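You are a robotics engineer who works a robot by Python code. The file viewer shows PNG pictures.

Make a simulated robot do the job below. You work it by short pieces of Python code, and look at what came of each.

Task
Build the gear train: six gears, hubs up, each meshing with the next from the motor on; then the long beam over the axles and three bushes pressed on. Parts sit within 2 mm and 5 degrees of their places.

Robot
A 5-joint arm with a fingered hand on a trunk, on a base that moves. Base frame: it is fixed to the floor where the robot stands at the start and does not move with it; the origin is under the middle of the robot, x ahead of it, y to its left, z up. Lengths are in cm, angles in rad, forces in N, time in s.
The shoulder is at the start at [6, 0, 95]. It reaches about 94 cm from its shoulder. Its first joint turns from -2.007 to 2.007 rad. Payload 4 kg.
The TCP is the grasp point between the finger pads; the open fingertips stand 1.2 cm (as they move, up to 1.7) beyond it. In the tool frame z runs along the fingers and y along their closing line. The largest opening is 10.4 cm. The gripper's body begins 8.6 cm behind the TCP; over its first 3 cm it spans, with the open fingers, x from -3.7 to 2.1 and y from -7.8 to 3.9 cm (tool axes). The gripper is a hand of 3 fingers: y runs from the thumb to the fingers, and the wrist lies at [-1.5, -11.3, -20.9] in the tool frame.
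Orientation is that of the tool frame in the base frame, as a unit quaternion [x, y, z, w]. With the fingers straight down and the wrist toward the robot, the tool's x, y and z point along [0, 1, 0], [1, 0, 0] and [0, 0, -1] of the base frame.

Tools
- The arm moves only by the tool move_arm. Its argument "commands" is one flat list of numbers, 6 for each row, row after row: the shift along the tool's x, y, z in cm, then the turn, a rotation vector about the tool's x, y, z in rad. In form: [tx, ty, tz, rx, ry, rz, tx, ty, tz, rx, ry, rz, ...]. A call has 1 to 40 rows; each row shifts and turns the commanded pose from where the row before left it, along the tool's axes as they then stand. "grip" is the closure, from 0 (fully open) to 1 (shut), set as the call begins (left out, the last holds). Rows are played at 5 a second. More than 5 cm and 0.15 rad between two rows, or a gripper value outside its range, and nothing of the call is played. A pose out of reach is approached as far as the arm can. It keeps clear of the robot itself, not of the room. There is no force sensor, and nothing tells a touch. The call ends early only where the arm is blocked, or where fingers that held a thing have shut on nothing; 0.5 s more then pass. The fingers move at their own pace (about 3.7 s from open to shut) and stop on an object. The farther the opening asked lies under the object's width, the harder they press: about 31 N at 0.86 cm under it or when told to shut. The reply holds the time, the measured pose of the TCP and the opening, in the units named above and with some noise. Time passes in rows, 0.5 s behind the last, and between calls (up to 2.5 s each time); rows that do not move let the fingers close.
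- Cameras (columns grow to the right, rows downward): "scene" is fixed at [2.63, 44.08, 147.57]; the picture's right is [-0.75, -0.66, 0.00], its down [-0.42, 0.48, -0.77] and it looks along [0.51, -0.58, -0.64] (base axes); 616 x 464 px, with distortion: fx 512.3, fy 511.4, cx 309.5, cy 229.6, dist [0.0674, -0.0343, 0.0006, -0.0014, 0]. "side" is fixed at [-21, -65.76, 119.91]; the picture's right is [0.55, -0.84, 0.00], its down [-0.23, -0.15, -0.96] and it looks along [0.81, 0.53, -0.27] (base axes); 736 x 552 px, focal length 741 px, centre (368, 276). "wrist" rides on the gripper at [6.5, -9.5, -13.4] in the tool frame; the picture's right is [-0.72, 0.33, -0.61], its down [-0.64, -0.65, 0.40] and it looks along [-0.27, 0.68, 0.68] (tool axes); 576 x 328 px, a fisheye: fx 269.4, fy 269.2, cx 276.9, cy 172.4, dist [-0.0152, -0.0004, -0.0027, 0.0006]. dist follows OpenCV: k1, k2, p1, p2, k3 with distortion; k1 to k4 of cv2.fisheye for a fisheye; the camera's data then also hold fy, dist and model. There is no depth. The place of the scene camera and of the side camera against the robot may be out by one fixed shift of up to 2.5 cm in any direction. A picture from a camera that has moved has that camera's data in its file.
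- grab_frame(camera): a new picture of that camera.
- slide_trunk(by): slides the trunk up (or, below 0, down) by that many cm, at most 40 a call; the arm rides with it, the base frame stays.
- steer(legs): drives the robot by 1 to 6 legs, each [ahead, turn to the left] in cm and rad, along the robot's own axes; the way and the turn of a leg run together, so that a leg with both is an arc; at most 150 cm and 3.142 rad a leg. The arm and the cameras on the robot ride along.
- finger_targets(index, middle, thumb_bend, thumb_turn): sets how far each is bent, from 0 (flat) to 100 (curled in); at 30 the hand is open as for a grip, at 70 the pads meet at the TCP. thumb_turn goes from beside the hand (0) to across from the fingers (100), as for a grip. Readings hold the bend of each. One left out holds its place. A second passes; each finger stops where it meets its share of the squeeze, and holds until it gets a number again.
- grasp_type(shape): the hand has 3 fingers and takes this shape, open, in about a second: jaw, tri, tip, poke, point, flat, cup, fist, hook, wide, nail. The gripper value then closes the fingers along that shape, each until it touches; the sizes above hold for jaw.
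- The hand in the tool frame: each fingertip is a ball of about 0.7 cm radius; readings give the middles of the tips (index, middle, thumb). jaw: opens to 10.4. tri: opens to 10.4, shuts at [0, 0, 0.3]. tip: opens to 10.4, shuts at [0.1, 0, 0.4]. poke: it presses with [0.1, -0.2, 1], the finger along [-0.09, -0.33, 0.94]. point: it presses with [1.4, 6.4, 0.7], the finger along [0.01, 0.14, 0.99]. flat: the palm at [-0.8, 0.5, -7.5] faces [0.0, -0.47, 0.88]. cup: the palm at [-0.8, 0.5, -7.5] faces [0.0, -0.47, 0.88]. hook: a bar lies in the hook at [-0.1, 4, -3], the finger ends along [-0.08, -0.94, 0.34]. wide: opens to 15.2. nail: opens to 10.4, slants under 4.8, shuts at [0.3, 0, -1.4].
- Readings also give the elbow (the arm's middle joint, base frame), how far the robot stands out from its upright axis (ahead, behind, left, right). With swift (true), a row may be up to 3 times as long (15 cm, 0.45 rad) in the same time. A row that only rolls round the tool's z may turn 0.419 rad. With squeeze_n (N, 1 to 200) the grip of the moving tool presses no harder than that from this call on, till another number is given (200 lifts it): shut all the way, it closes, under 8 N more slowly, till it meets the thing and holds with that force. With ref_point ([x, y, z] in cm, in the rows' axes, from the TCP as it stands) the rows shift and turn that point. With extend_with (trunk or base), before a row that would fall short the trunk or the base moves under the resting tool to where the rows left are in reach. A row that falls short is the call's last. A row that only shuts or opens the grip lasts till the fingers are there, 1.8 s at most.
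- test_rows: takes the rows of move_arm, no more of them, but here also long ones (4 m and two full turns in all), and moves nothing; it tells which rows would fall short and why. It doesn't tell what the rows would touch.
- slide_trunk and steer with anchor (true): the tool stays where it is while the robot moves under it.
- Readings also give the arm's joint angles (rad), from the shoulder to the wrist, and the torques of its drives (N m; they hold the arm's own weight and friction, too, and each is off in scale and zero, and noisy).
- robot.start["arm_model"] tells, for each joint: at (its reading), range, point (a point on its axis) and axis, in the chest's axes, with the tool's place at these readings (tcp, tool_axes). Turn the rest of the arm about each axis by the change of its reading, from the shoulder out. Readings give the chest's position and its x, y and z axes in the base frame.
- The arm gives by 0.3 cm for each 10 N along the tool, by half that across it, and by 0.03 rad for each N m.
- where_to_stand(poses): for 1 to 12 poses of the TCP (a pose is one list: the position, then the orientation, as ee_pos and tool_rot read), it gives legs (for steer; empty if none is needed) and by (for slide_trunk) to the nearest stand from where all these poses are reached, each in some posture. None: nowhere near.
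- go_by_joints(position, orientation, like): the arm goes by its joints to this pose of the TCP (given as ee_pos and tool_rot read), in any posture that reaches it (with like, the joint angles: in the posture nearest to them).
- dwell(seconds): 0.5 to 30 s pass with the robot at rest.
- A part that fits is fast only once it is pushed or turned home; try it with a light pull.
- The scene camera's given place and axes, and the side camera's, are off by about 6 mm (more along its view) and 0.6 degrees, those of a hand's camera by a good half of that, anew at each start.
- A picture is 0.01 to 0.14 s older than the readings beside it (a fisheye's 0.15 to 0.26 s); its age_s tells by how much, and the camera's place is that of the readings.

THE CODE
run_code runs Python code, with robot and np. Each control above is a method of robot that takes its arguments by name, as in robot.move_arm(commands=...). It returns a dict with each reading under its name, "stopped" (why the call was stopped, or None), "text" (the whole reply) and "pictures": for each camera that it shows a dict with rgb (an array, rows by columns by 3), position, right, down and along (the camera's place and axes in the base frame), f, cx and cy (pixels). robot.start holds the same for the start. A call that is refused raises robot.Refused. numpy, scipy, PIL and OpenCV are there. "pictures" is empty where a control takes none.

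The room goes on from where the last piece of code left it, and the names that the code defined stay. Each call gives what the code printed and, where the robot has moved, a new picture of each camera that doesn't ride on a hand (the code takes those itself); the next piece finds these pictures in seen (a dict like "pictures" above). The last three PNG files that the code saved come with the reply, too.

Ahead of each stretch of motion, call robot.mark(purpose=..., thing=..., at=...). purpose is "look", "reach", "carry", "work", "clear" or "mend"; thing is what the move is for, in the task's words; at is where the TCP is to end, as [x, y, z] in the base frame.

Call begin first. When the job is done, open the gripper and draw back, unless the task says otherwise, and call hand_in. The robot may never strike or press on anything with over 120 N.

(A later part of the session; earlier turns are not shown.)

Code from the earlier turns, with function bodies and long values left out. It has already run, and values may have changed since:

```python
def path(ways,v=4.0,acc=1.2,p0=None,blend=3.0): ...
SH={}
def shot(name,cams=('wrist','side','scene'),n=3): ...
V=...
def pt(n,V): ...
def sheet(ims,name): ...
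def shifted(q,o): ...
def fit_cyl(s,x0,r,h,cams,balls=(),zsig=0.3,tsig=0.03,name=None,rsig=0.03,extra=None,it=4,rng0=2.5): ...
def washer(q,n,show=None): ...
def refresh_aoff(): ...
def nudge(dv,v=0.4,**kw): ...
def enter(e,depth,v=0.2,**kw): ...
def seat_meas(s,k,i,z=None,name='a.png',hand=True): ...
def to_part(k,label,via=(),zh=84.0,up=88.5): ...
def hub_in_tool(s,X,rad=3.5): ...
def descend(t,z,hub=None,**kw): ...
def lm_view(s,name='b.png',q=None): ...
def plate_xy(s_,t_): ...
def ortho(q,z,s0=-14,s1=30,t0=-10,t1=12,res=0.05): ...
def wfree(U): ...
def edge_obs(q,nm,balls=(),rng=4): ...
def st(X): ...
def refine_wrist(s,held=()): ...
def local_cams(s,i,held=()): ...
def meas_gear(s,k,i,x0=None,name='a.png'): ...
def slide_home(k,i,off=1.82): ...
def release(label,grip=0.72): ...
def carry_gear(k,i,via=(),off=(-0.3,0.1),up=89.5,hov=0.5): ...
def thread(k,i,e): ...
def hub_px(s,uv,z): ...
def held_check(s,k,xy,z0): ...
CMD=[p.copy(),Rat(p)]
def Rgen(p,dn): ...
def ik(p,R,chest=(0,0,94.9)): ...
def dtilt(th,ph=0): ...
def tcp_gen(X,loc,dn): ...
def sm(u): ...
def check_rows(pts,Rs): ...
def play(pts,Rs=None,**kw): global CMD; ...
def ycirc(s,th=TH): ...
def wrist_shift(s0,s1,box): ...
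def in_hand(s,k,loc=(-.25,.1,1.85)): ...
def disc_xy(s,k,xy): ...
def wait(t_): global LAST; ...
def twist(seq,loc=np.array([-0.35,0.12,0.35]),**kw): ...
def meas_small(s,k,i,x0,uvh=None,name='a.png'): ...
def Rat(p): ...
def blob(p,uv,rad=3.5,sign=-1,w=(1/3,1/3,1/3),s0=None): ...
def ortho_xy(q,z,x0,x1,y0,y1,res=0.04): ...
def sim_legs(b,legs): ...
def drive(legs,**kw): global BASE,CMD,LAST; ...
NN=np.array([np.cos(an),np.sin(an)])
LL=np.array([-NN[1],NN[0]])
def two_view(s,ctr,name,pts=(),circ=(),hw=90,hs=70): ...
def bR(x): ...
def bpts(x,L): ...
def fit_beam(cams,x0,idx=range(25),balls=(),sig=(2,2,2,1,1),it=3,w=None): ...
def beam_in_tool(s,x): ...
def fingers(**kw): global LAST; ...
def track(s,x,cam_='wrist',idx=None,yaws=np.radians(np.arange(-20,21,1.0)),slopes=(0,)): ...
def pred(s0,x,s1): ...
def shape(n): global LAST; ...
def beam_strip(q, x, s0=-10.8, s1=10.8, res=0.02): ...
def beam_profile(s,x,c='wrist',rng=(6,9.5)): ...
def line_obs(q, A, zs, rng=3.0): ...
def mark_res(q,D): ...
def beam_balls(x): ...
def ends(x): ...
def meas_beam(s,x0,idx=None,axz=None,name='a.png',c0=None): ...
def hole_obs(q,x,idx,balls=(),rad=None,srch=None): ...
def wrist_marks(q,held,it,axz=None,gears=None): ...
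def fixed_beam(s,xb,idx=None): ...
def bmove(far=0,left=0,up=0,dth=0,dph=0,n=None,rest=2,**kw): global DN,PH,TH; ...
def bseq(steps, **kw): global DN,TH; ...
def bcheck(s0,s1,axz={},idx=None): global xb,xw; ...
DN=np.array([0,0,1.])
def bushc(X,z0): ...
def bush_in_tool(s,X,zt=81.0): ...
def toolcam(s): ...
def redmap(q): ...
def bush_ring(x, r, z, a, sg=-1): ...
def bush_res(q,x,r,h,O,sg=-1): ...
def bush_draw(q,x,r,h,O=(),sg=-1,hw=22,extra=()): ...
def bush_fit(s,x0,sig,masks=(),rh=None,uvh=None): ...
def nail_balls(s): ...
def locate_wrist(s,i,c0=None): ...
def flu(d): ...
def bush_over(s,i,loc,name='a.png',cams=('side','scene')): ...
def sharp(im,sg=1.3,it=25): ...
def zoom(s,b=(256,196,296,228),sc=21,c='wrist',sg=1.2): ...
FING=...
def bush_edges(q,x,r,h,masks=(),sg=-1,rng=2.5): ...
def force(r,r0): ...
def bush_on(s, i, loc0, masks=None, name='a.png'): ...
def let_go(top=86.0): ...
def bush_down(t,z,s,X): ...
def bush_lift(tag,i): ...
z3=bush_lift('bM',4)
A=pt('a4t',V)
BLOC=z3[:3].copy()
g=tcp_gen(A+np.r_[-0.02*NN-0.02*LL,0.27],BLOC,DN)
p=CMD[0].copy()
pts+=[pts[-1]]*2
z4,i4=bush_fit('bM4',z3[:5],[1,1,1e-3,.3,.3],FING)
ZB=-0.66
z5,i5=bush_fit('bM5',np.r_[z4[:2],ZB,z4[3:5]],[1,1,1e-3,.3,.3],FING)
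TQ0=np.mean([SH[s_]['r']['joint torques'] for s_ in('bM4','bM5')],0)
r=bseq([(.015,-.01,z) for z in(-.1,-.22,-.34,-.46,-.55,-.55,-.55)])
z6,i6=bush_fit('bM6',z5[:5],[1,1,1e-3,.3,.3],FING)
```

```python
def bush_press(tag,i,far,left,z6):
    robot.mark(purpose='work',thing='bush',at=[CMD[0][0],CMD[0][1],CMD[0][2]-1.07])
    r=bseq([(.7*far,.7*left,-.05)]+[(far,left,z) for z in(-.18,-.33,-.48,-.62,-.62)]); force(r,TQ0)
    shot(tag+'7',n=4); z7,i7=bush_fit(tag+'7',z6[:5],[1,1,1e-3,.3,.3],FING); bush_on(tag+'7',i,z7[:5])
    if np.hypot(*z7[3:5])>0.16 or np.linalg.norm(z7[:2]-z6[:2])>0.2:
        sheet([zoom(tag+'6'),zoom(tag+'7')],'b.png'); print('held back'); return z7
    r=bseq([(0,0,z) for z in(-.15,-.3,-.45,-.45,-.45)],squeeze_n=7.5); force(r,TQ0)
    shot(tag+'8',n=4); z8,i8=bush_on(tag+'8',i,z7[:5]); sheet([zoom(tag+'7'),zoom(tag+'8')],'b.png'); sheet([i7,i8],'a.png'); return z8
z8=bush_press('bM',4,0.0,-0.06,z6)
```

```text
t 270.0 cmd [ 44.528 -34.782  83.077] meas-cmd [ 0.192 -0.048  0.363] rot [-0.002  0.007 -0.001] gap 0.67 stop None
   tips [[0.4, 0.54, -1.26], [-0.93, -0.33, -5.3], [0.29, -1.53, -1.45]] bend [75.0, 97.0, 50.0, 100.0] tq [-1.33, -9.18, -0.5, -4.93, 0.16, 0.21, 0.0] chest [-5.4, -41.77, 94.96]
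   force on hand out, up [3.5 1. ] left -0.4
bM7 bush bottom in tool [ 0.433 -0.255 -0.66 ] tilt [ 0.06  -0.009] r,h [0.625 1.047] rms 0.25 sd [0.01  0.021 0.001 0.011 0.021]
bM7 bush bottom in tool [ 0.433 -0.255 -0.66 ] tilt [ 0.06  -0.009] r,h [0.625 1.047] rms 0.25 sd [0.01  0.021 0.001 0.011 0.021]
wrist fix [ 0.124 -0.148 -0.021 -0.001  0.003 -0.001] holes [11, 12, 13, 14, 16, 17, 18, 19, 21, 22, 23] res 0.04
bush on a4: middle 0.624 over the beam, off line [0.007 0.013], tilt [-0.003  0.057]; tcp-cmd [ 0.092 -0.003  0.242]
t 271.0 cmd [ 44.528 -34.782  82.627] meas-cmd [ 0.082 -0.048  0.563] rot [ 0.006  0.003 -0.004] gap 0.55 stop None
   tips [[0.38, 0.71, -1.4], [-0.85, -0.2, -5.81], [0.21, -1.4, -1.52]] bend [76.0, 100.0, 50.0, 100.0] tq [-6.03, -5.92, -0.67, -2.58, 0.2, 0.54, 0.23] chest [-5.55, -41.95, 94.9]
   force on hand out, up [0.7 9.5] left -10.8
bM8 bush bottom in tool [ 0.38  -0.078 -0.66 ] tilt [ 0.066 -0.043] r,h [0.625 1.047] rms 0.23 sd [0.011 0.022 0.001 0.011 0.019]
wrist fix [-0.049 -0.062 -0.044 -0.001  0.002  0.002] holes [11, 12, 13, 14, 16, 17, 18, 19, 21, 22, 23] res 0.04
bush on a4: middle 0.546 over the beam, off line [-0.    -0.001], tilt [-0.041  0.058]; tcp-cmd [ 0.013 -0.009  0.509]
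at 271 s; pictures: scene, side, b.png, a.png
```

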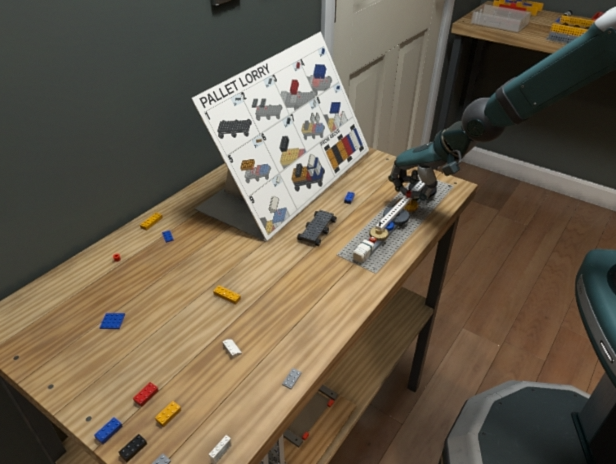

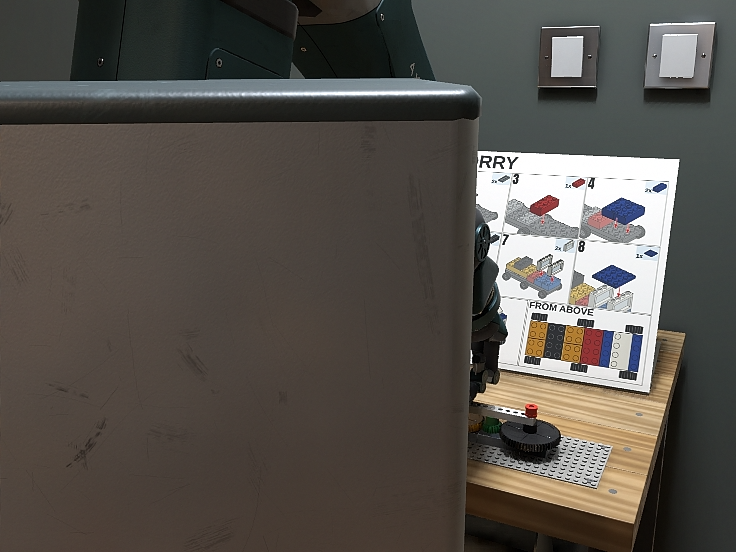

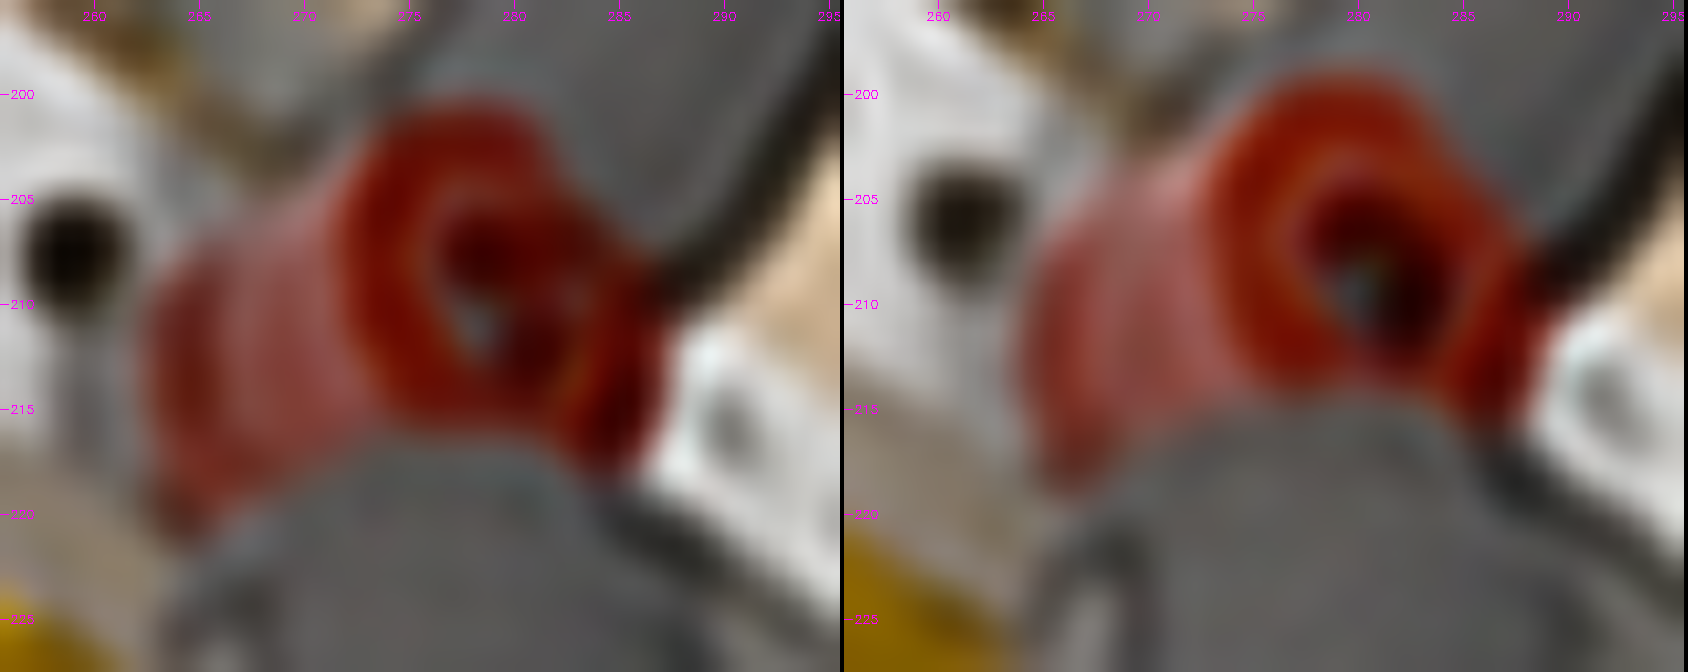

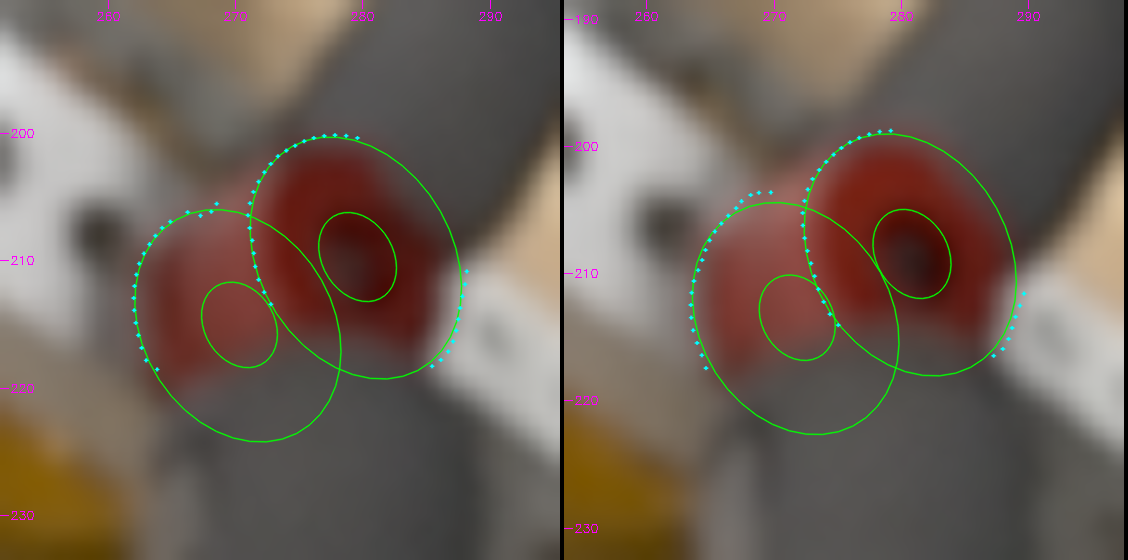

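```python
def bush_pull(tag,i,far,left,z8,up=0.85):
    r=bseq([(far,left,up*u) for u in(.25,.5,.7,.87,1,1,1)]); F=force(r,TQ0)
    shot(tag+'9',n=6); z9,i9=bush_on(tag+'9',i,z8[:5]+[.08,-.25,0,0,0]); sheet([zoom(tag+'8'),zoom(tag+'9')],'b.png'); return z9
z9=bush_pull('bM',4,0,-0.02,z8)
```

```text
t 272.7 cmd [ 44.53  -34.802  83.477] meas-cmd [0.17  0.072 0.133] rot [-0.002  0.01   0.002] gap 0.37 stop None
   tips [[0.32, 0.72, -1.21], [-0.85, -0.2, -5.81], [0.21, -1.4, -1.52]] bend [75.0, 100.0, 50.0, 100.0] tq [-2.25, -10.6, -0.48, -6.44, 0.19, -0.5, 0.14] chest [-5.27, -41.81, 94.96]
   force on hand out, up [ 1.3 -1.2] left -2.4
bM9 bush bottom in tool [ 0.329 -0.025 -0.66 ] tilt [ 0.131 -0.116] r,h [0.625 1.047] rms 0.39 sd [0.011 0.028 0.001 0.012 0.024]
wrist fix [-0.186  0.037 -0.007 -0.001  0.005 -0.   ] holes [11, 12, 13, 14, 16, 17, 18, 19, 21, 22, 23] res 0.06
bush on a4: middle 0.878 over the beam, off line [0.017 0.03 ], tilt [-0.112  0.121]; tcp-cmd [ 0.019  0.052 -0.008]
at 273 s; pictures: scene, side, b.png
```

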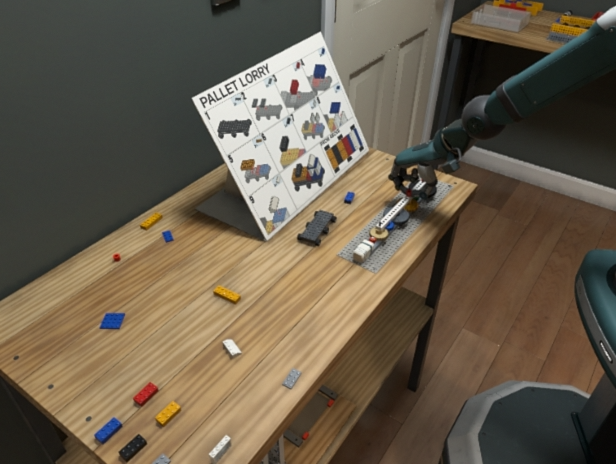

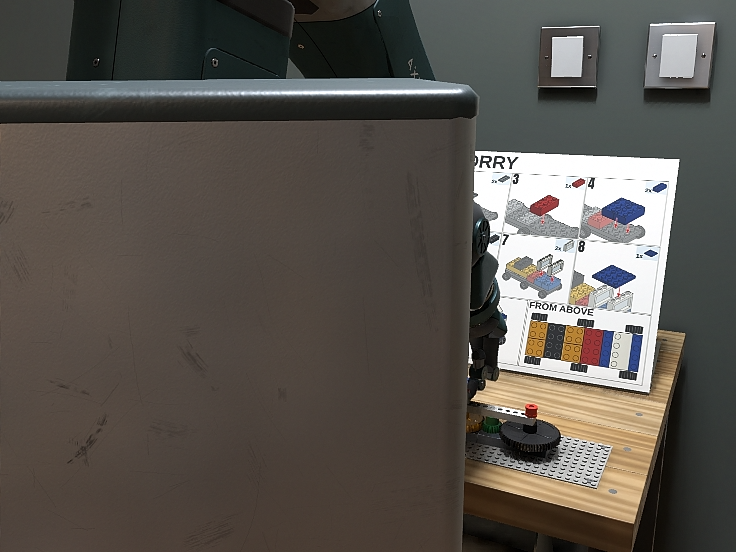

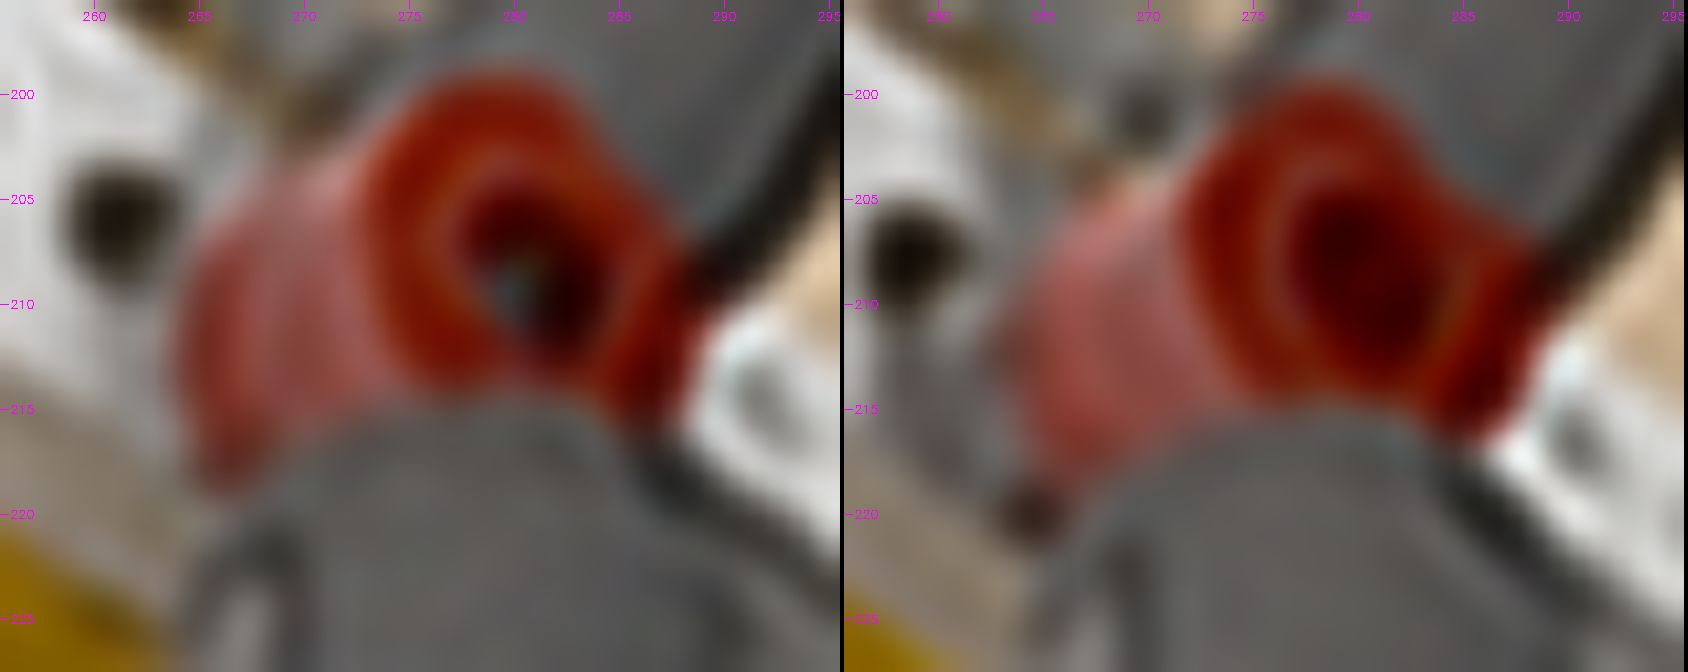

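```python
robot.mark(purpose='work',thing='bush',at=[CMD[0][0],CMD[0][1],CMD[0][2]+1.0])
r=bseq([(.06,-.06,.04),(.09,-.08,.18),(.09,-.08,.35),(.07,-.06,.55),(.03,-.02,.8),(0,0,1.0),(0,0,1.0),(0,0,1.0)],squeeze_n=5); force(r,TQ0)
shot('bN5',n=6); z5,i5=bush_fit('bN5',np.r_[z9[:2]+[.08,-.12],-0.82,z9[3:5]*.7],[1,1,1e-3,.3,.3],FING)
x=bush_over('bN5',4,z5[:5],cams=('scene',)); sheet([zoom('bM9'),zoom('bN5')],'b.png')
```

```text
t 274.3 cmd [ 44.53  -34.802  84.477] meas-cmd [ 0.09  -0.068 -0.027] rot [-0.003  0.008 -0.004] gap 0.69 stop None
   tips [[0.38, 0.58, -1.36], [-0.93, -0.44, -5.4], [0.16, -1.56, -1.49]] bend [76.0, 98.0, 50.0, 100.0] tq [-1.08, -9.31, -0.6, -6.96, 0.18, -0.58, 0.03] chest [-5.28, -41.79, 94.96]
   force on hand out, up [-0.8  1.1] left 0.2
bN5 bush bottom in tool [ 0.479 -0.361 -0.82 ] tilt [0.058 0.011] r,h [0.625 1.047] rms 0.39 sd [0.01  0.023 0.001 0.013 0.023]
wrist fix [-0.039 -0.048 -0.011 -0.003  0.004  0.001] holes [10, 11, 12, 13, 14, 16, 17, 18, 19, 21, 22, 23] res 0.06
tcp-cmd [-0.014 -0.043  0.022] bush bottom from axle top (far,left,up) [-0.139 -0.07   0.496] tilt [0.017 0.056]
at 274 s; pictures: scene, side, a.png, b.png
```

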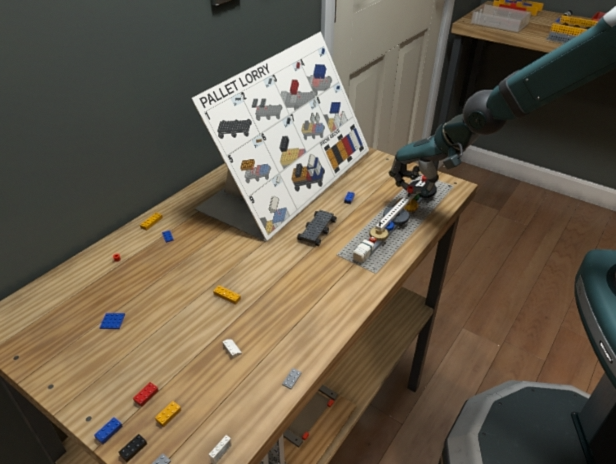

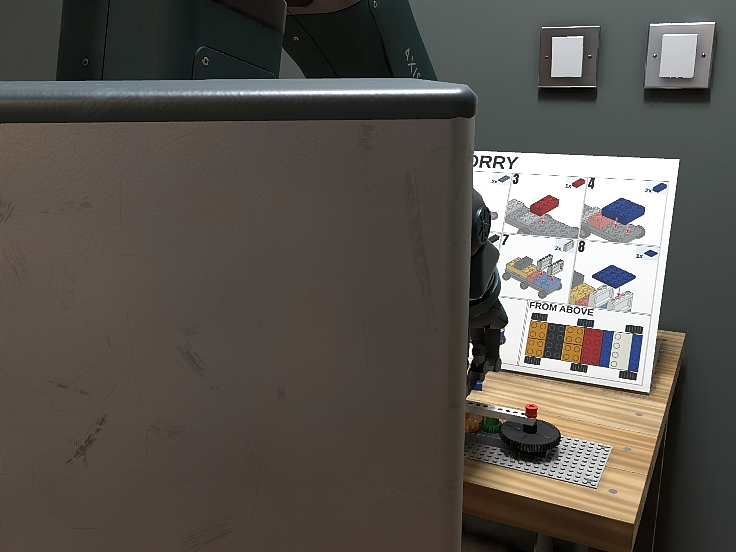

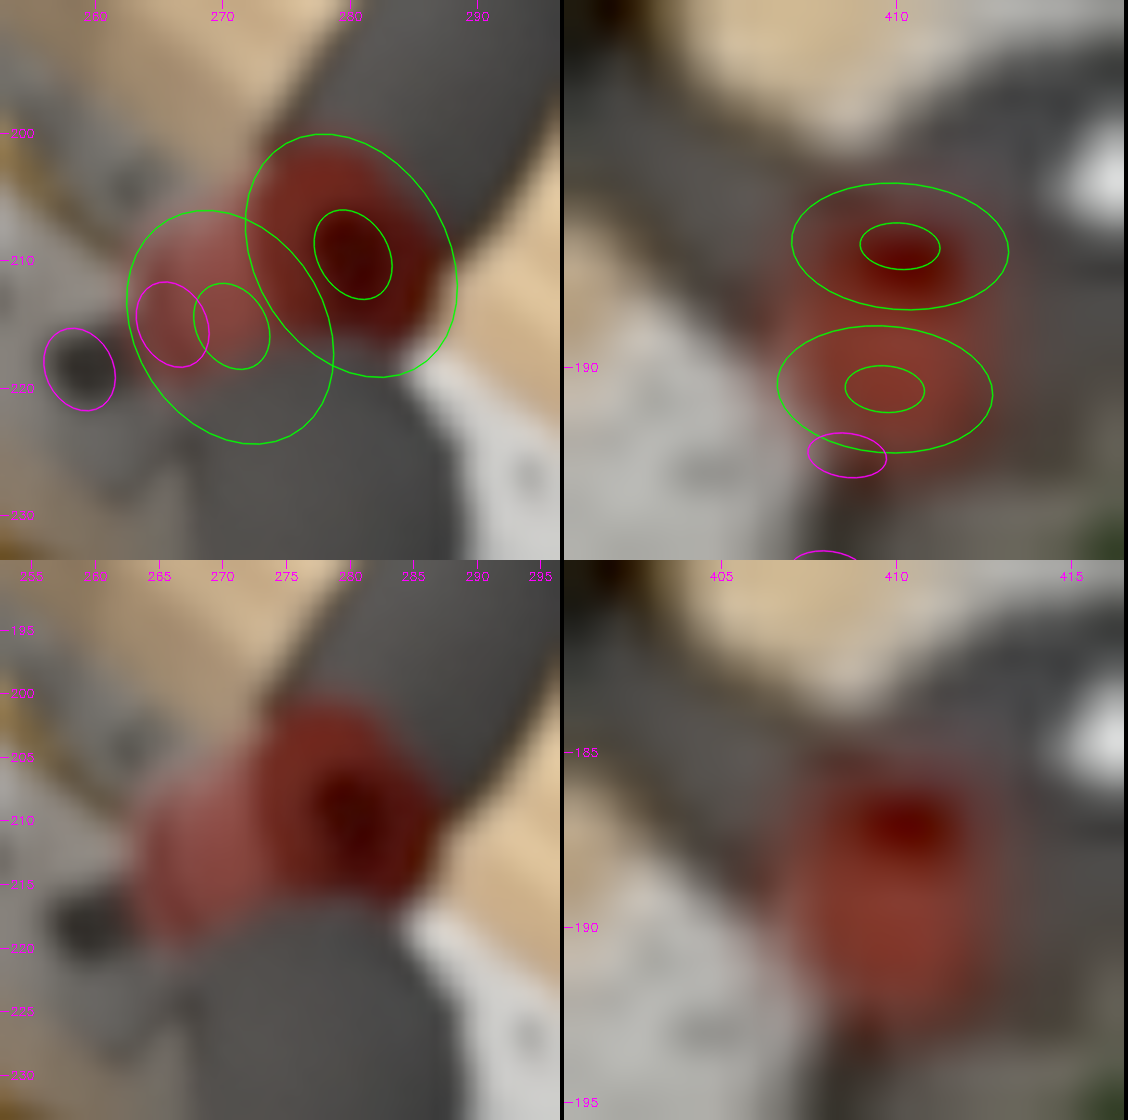

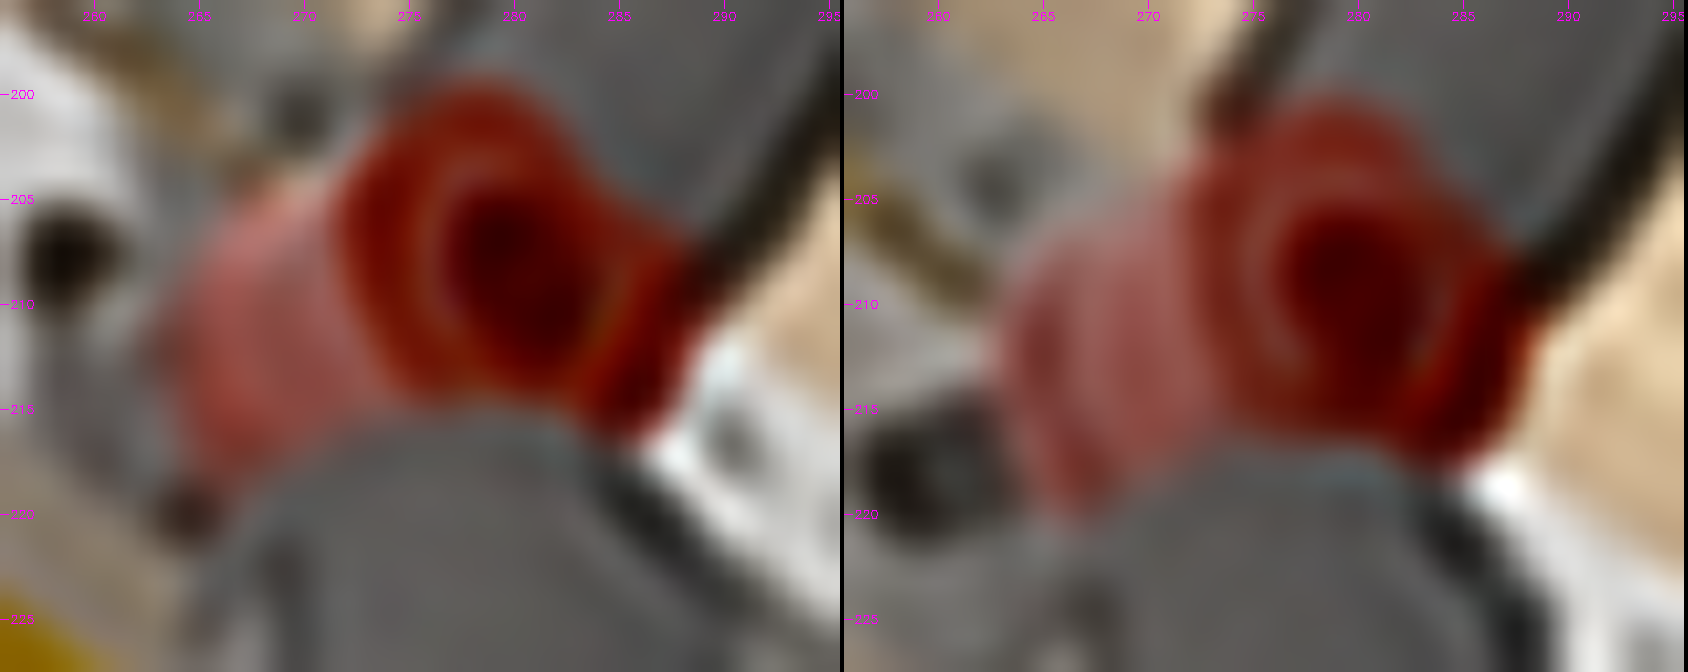

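```python
ZB=-0.76
r=bseq([(.03,.035,-.12),(.05,.06,-.26),(.05,.06,-.26),(.05,.06,-.26)])
shot('bN5',n=6); z5,i5=bush_fit('bN5',np.r_[z5[:2],ZB,z5[3:5]],[1,1,1e-3,.3,.3],FING)
x=bush_over('bN5',4,z5[:5],name='c.png',cams=('scene',)); e=flu(x[:3]-A)
if np.hypot(*e[:2])<0.09:
    r=bseq([(-.5*e[0],-.5*e[1],-(e[2]+0.35)*u) for u in(.15,.37,.6,.82,1,1,1)]); force(r,TQ0)
    shot('bN6',n=6); z6,i6=bush_fit('bN6',z5[:5],[1,1,1e-3,.3,.3],FING)
    x=bush_over('bN6',4,z6[:5],cams=('scene',)); bush_on('bN6',4,z6[:5]); sheet([zoom('bN5'),zoom('bN6')],'b.png')
```

```text
t 275.2 cmd [ 44.574 -34.736  84.217] meas-cmd [ 0.096 -0.104  0.123] rot [-0.002  0.007  0.001] gap 0.69 stop None
   tips [[0.38, 0.58, -1.36], [-0.93, -0.44, -5.4], [0.16, -1.56, -1.49]] bend [76.0, 98.0, 50.0, 100.0] tq [-1.03, -10.13, -0.44, -6.55, 0.18, -0.58, 0.04] chest [-5.28, -41.79, 94.96]
bN5 bush bottom in tool [ 0.49  -0.281 -0.76 ] tilt [ 0.009 -0.03 ] r,h [0.625 1.047] rms 0.6 sd [0.012 0.024 0.001 0.015 0.024]
wrist fix [ 0.085 -0.025 -0.076 -0.001  0.004 -0.001] holes [10, 11, 12, 13, 14, 16, 17, 18, 19, 21, 22, 23] res 0.08
tcp-cmd [ 0.027 -0.026  0.103] bush bottom from axle top (far,left,up) [0.031 0.013 0.257] tilt [-0.023  0.005]
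t 276.7 cmd [ 44.559 -34.745  83.61 ] meas-cmd [ 0.101 -0.075  0.19 ] rot [-0.002  0.007  0.001] gap 0.68 stop None
   tips [[0.38, 0.58, -1.36], [-0.93, -0.44, -5.4], [0.16, -1.56, -1.49]] bend [76.0, 98.0, 50.0, 100.0] tq [-1.5, -9.28, -0.68, -6.15, 0.21, -0.35, 0.06] chest [-5.27, -41.8, 94.96]
   force on hand out, up [0.4 1.4] left -0.8
bN6 bush bottom in tool [ 0.392 -0.304 -0.76 ] tilt [0.138 0.008] r,h [0.625 1.047] rms 0.31 sd [0.011 0.024 0.001 0.012 0.024]
wrist fix [ 0.094 -0.127  0.035 -0.001  0.002 -0.001] holes [11, 12, 13, 14, 16, 17, 18, 19, 21, 22, 23] res 0.03
tcp-cmd [ 0.072 -0.014  0.073] bush bottom from axle top (far,left,up) [ 0.033 -0.079 -0.379] tilt [0.011 0.135]
bN6 bush bottom in tool [ 0.392 -0.32  -0.76 ] tilt [0.142 0.022] r,h [0.625 1.047] rms 0.3 sd [0.01  0.024 0.001 0.012 0.024]
wrist fix [ 0.094 -0.127  0.035 -0.001  0.002 -0.001] holes [11, 12, 13, 14, 16, 17, 18, 19, 21, 22, 23] res 0.03
bush on a4: middle 1.040 over the beam, off line [0.008 0.015], tilt [0.026 0.138]; tcp-cmd [ 0.072 -0.014  0.073]
at 277 s; pictures: scene, side, c.png, a.png, b.png
```

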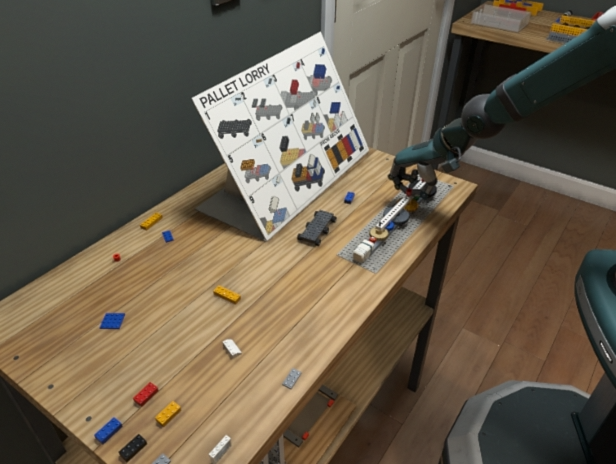

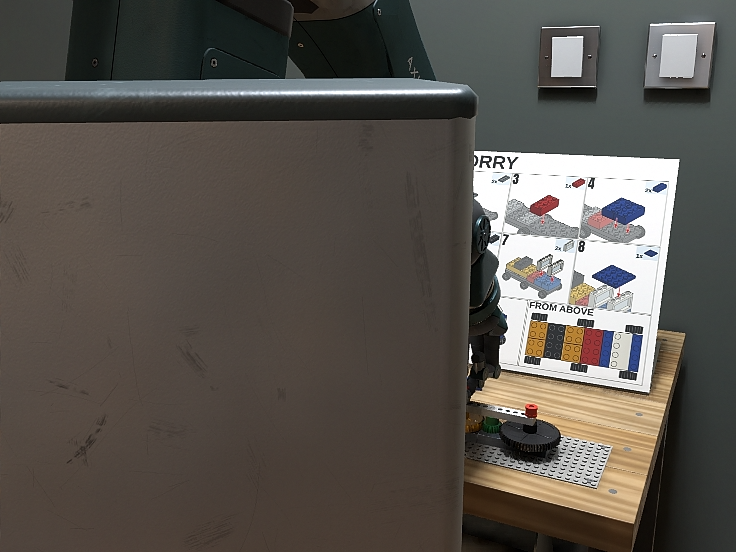

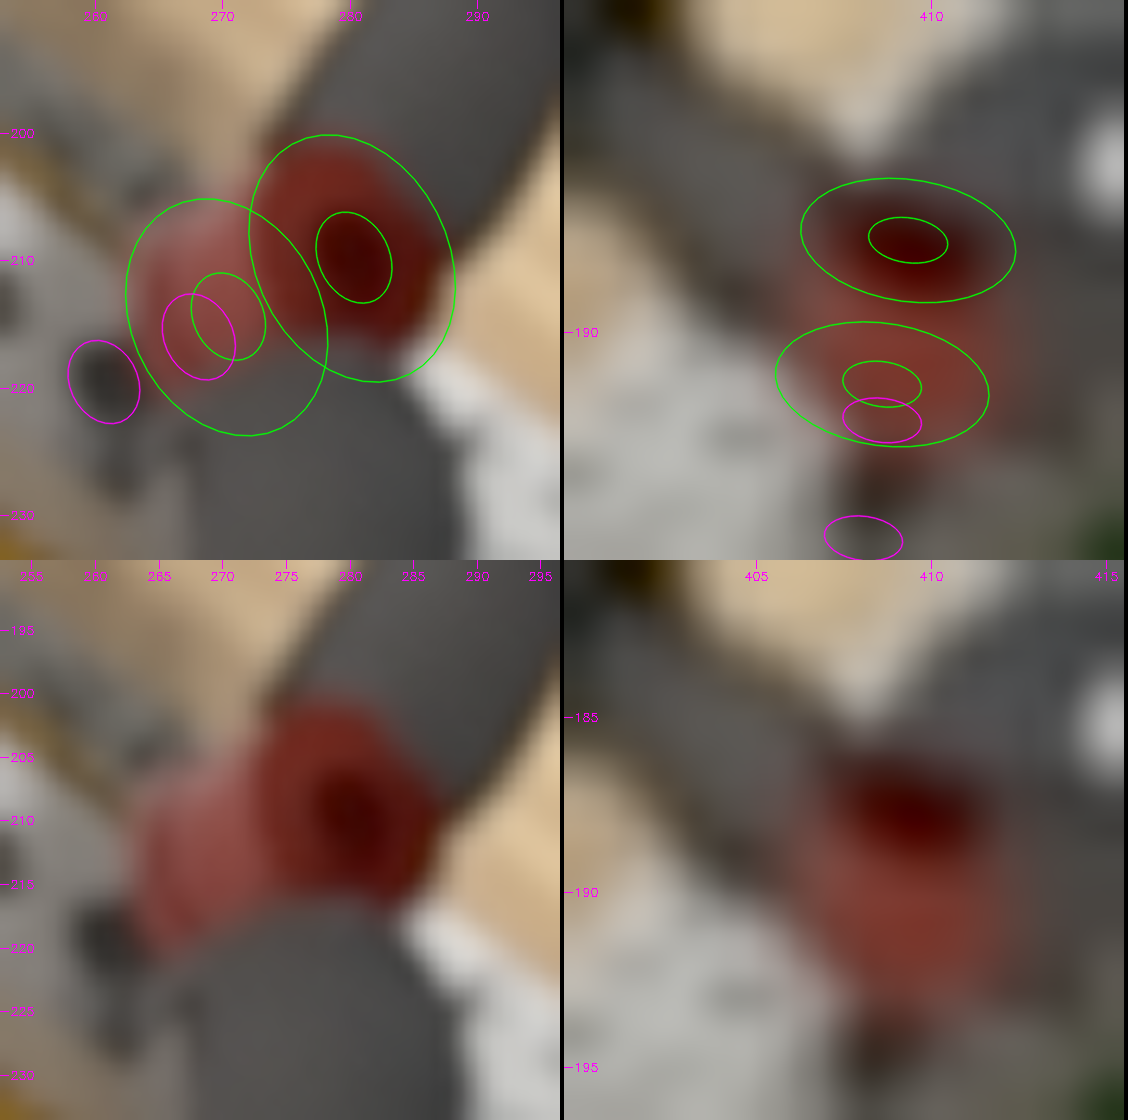

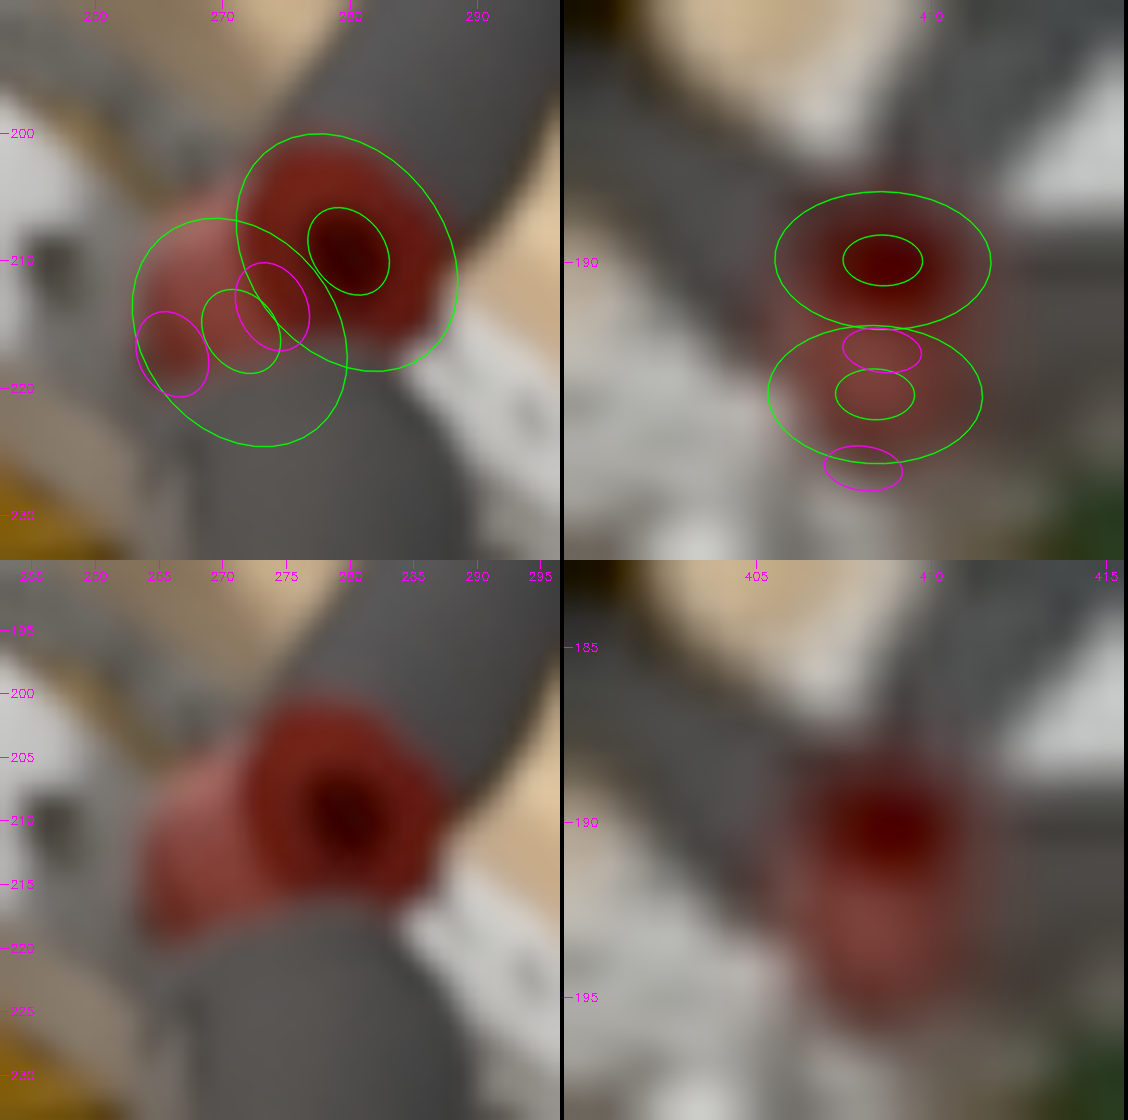

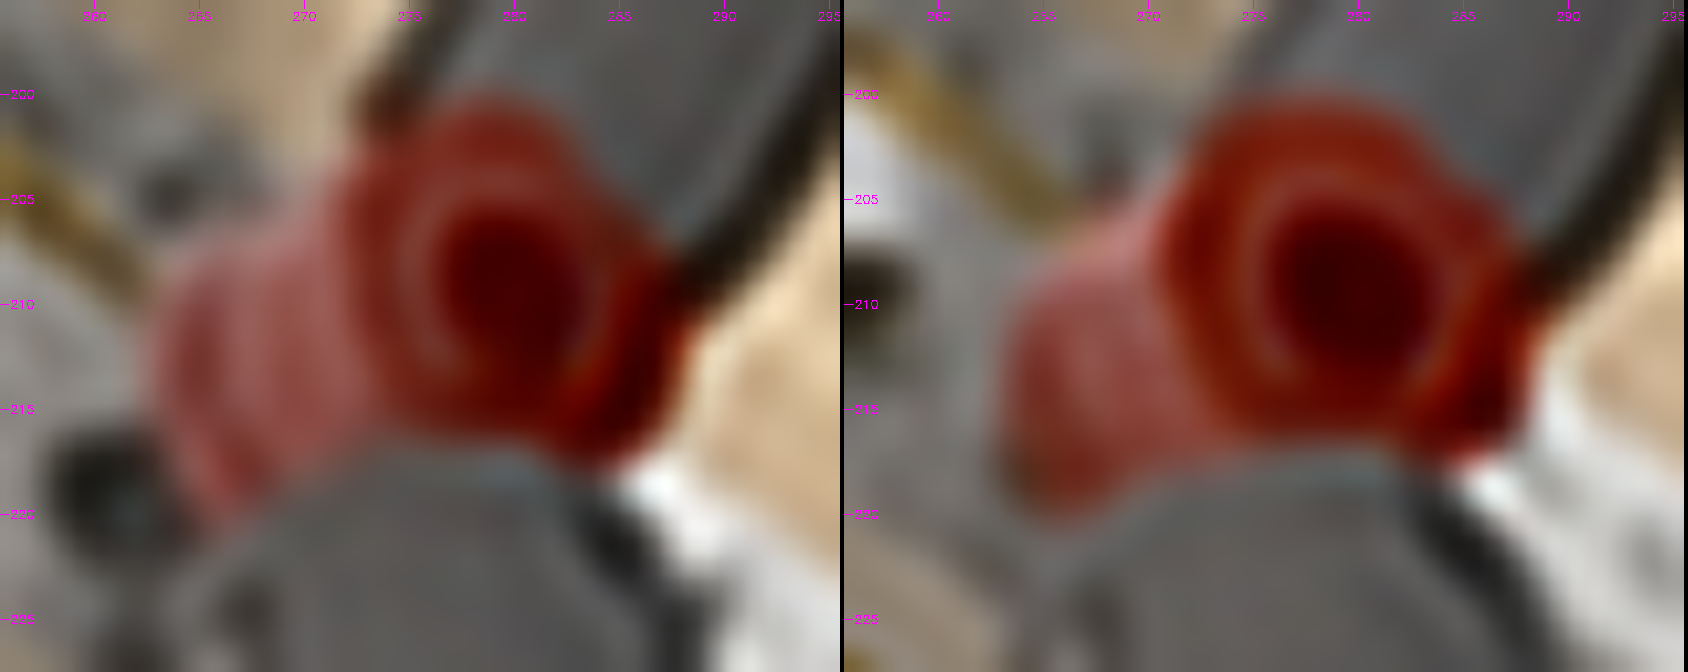

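```python
import inspect
z8=bush_press('bN',4,0.0,-0.08,z6)
```

```text
t 278.4 cmd [ 44.567 -34.825  82.99 ] meas-cmd [0.073 0.065 0.2  ] rot [-0.     0.008 -0.002] gap 0.58 stop None
   tips [[0.38, 0.58, -1.36], [-0.91, -0.27, -5.62], [0.26, -1.56, -1.52]] bend [76.0, 99.0, 50.0, 100.0] tq [-2.62, -8.35, -0.52, -4.57, 0.19, 0.05, 0.07] chest [-5.3, -41.82, 94.97]
   force on hand out, up [1.3 3.8] left -3.3
bN7 bush bottom in tool [ 0.453 -0.25  -0.76 ] tilt [ 0.069 -0.049] r,h [0.625 1.047] rms 0.38 sd [0.011 0.022 0.001 0.012 0.021]
bN7 bush bottom in tool [ 0.453 -0.25  -0.76 ] tilt [ 0.069 -0.049] r,h [0.625 1.047] rms 0.38 sd [0.011 0.022 0.001 0.012 0.021]
wrist fix [-0.02   0.053 -0.043 -0.002  0.003  0.   ] holes [11, 12, 13, 14, 16, 17, 18, 19, 21, 22, 23] res 0.04
bush on a4: middle 0.508 over the beam, off line [-0.008 -0.015], tilt [-0.045  0.064]; tcp-cmd [ 0.046 -0.001  0.125]
t 279.5 cmd [ 44.567 -34.825  82.54 ] meas-cmd [ 0.143 -0.015  0.51 ] rot [ 0.003  0.003 -0.006] gap 0.62 stop None
   tips [[0.39, 0.69, -1.55], [-0.86, -0.35, -5.91], [0.35, -1.39, -1.46]] bend [76.0, 100.0, 50.0, 100.0] tq [-4.26, -5.53, -0.55, -3.59, 0.18, 0.12, 0.16] chest [-5.48, -41.85, 94.9]
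   force on hand out, up [-2.3 10.8] left -6.9
bN8 bush bottom in tool [ 0.417 -0.132 -0.76 ] tilt [ 0.059 -0.063] r,h [0.625 1.047] rms 0.24 sd [0.01  0.021 0.001 0.012 0.02 ]
wrist fix [-0.084 -0.015 -0.065 -0.001  0.003  0.001] holes [11, 12, 13, 14, 16, 17, 18, 19, 21, 22, 23] res 0.05
bush on a4: middle 0.535 over the beam, off line [-0.013 -0.023], tilt [-0.063  0.051]; tcp-cmd [-0.001 -0.001  0.523]
at 280 s; pictures: scene, side, b.png, a.png
```

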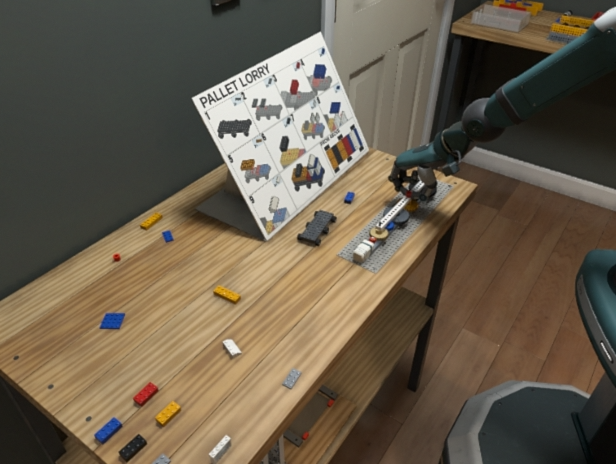

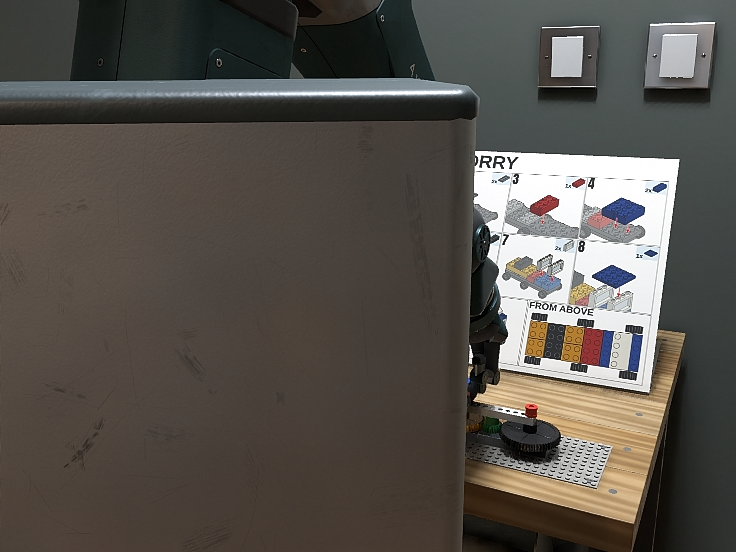

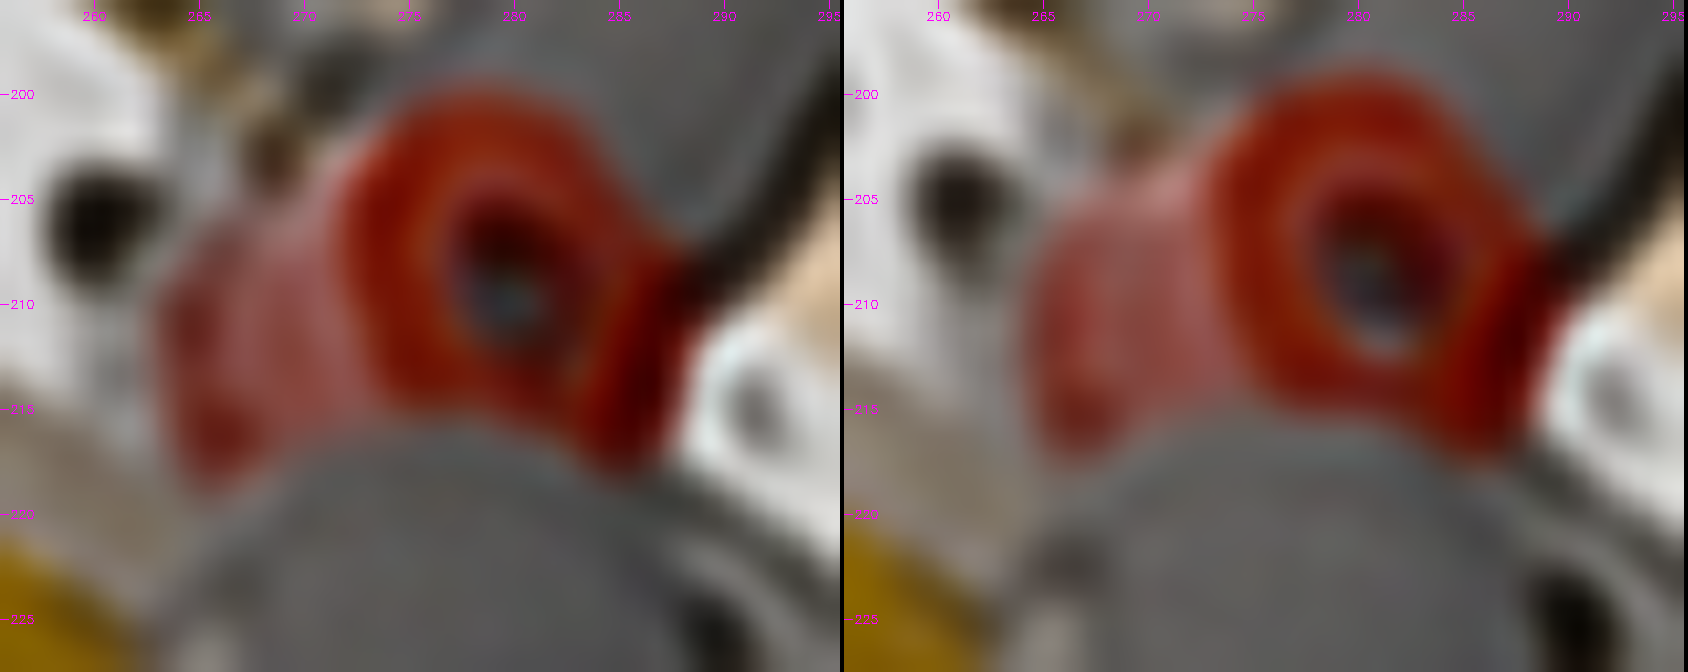

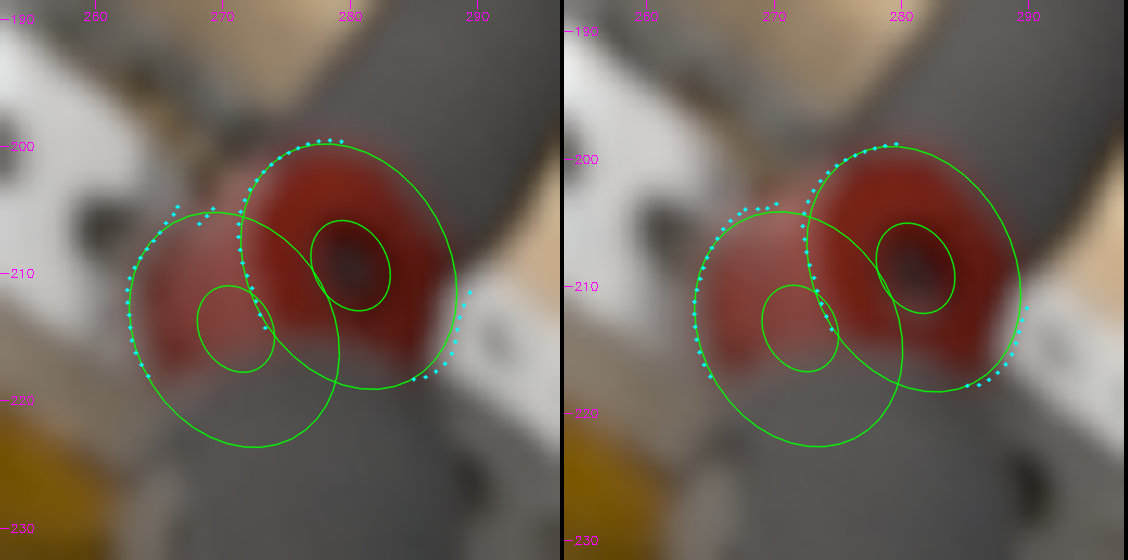

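```python
r=bseq([(0,0.02,z) for z in(-.1,-.2,-.2,-.2)],squeeze_n=10); force(r,TQ0)
shot('bN8b',n=4); z8b,i8=bush_on('bN8b',4,z8[:5]); sheet([zoom('bN8'),zoom('bN8b')],'b.png')
```

```text
t 280.4 cmd [ 44.565 -34.805  82.34 ] meas-cmd [ 0.115 -0.015  0.7  ] rot [ 0.004 -0.001 -0.006] gap 0.59 stop None
   tips [[0.39, 0.69, -1.55], [-0.73, -0.28, -5.87], [0.16, -1.42, -1.38]] bend [76.0, 100.0, 50.0, 100.0] tq [-6.63, -3.82, -0.5, -2.12, 0.19, 0.38, 0.24] chest [-5.48, -41.89, 94.89]
   force on hand out, up [-3.4 15.3] left -12.1
bN8b bush bottom in tool [ 0.403 -0.109 -0.76 ] tilt [ 0.067 -0.074] r,h [0.625 1.047] rms 0.28 sd [0.01  0.021 0.001 0.011 0.02 ]
wrist fix [-0.055 -0.03  -0.068 -0.002  0.003  0.   ] holes [11, 12, 13, 14, 16, 17, 18, 19, 21, 22, 23] res 0.04
bush on a4: middle 0.539 over the beam, off line [-0.01  -0.018], tilt [-0.076  0.055]; tcp-cmd [-0.019  0.001  0.734]
at 280 s; pictures: scene, side, b.png
```

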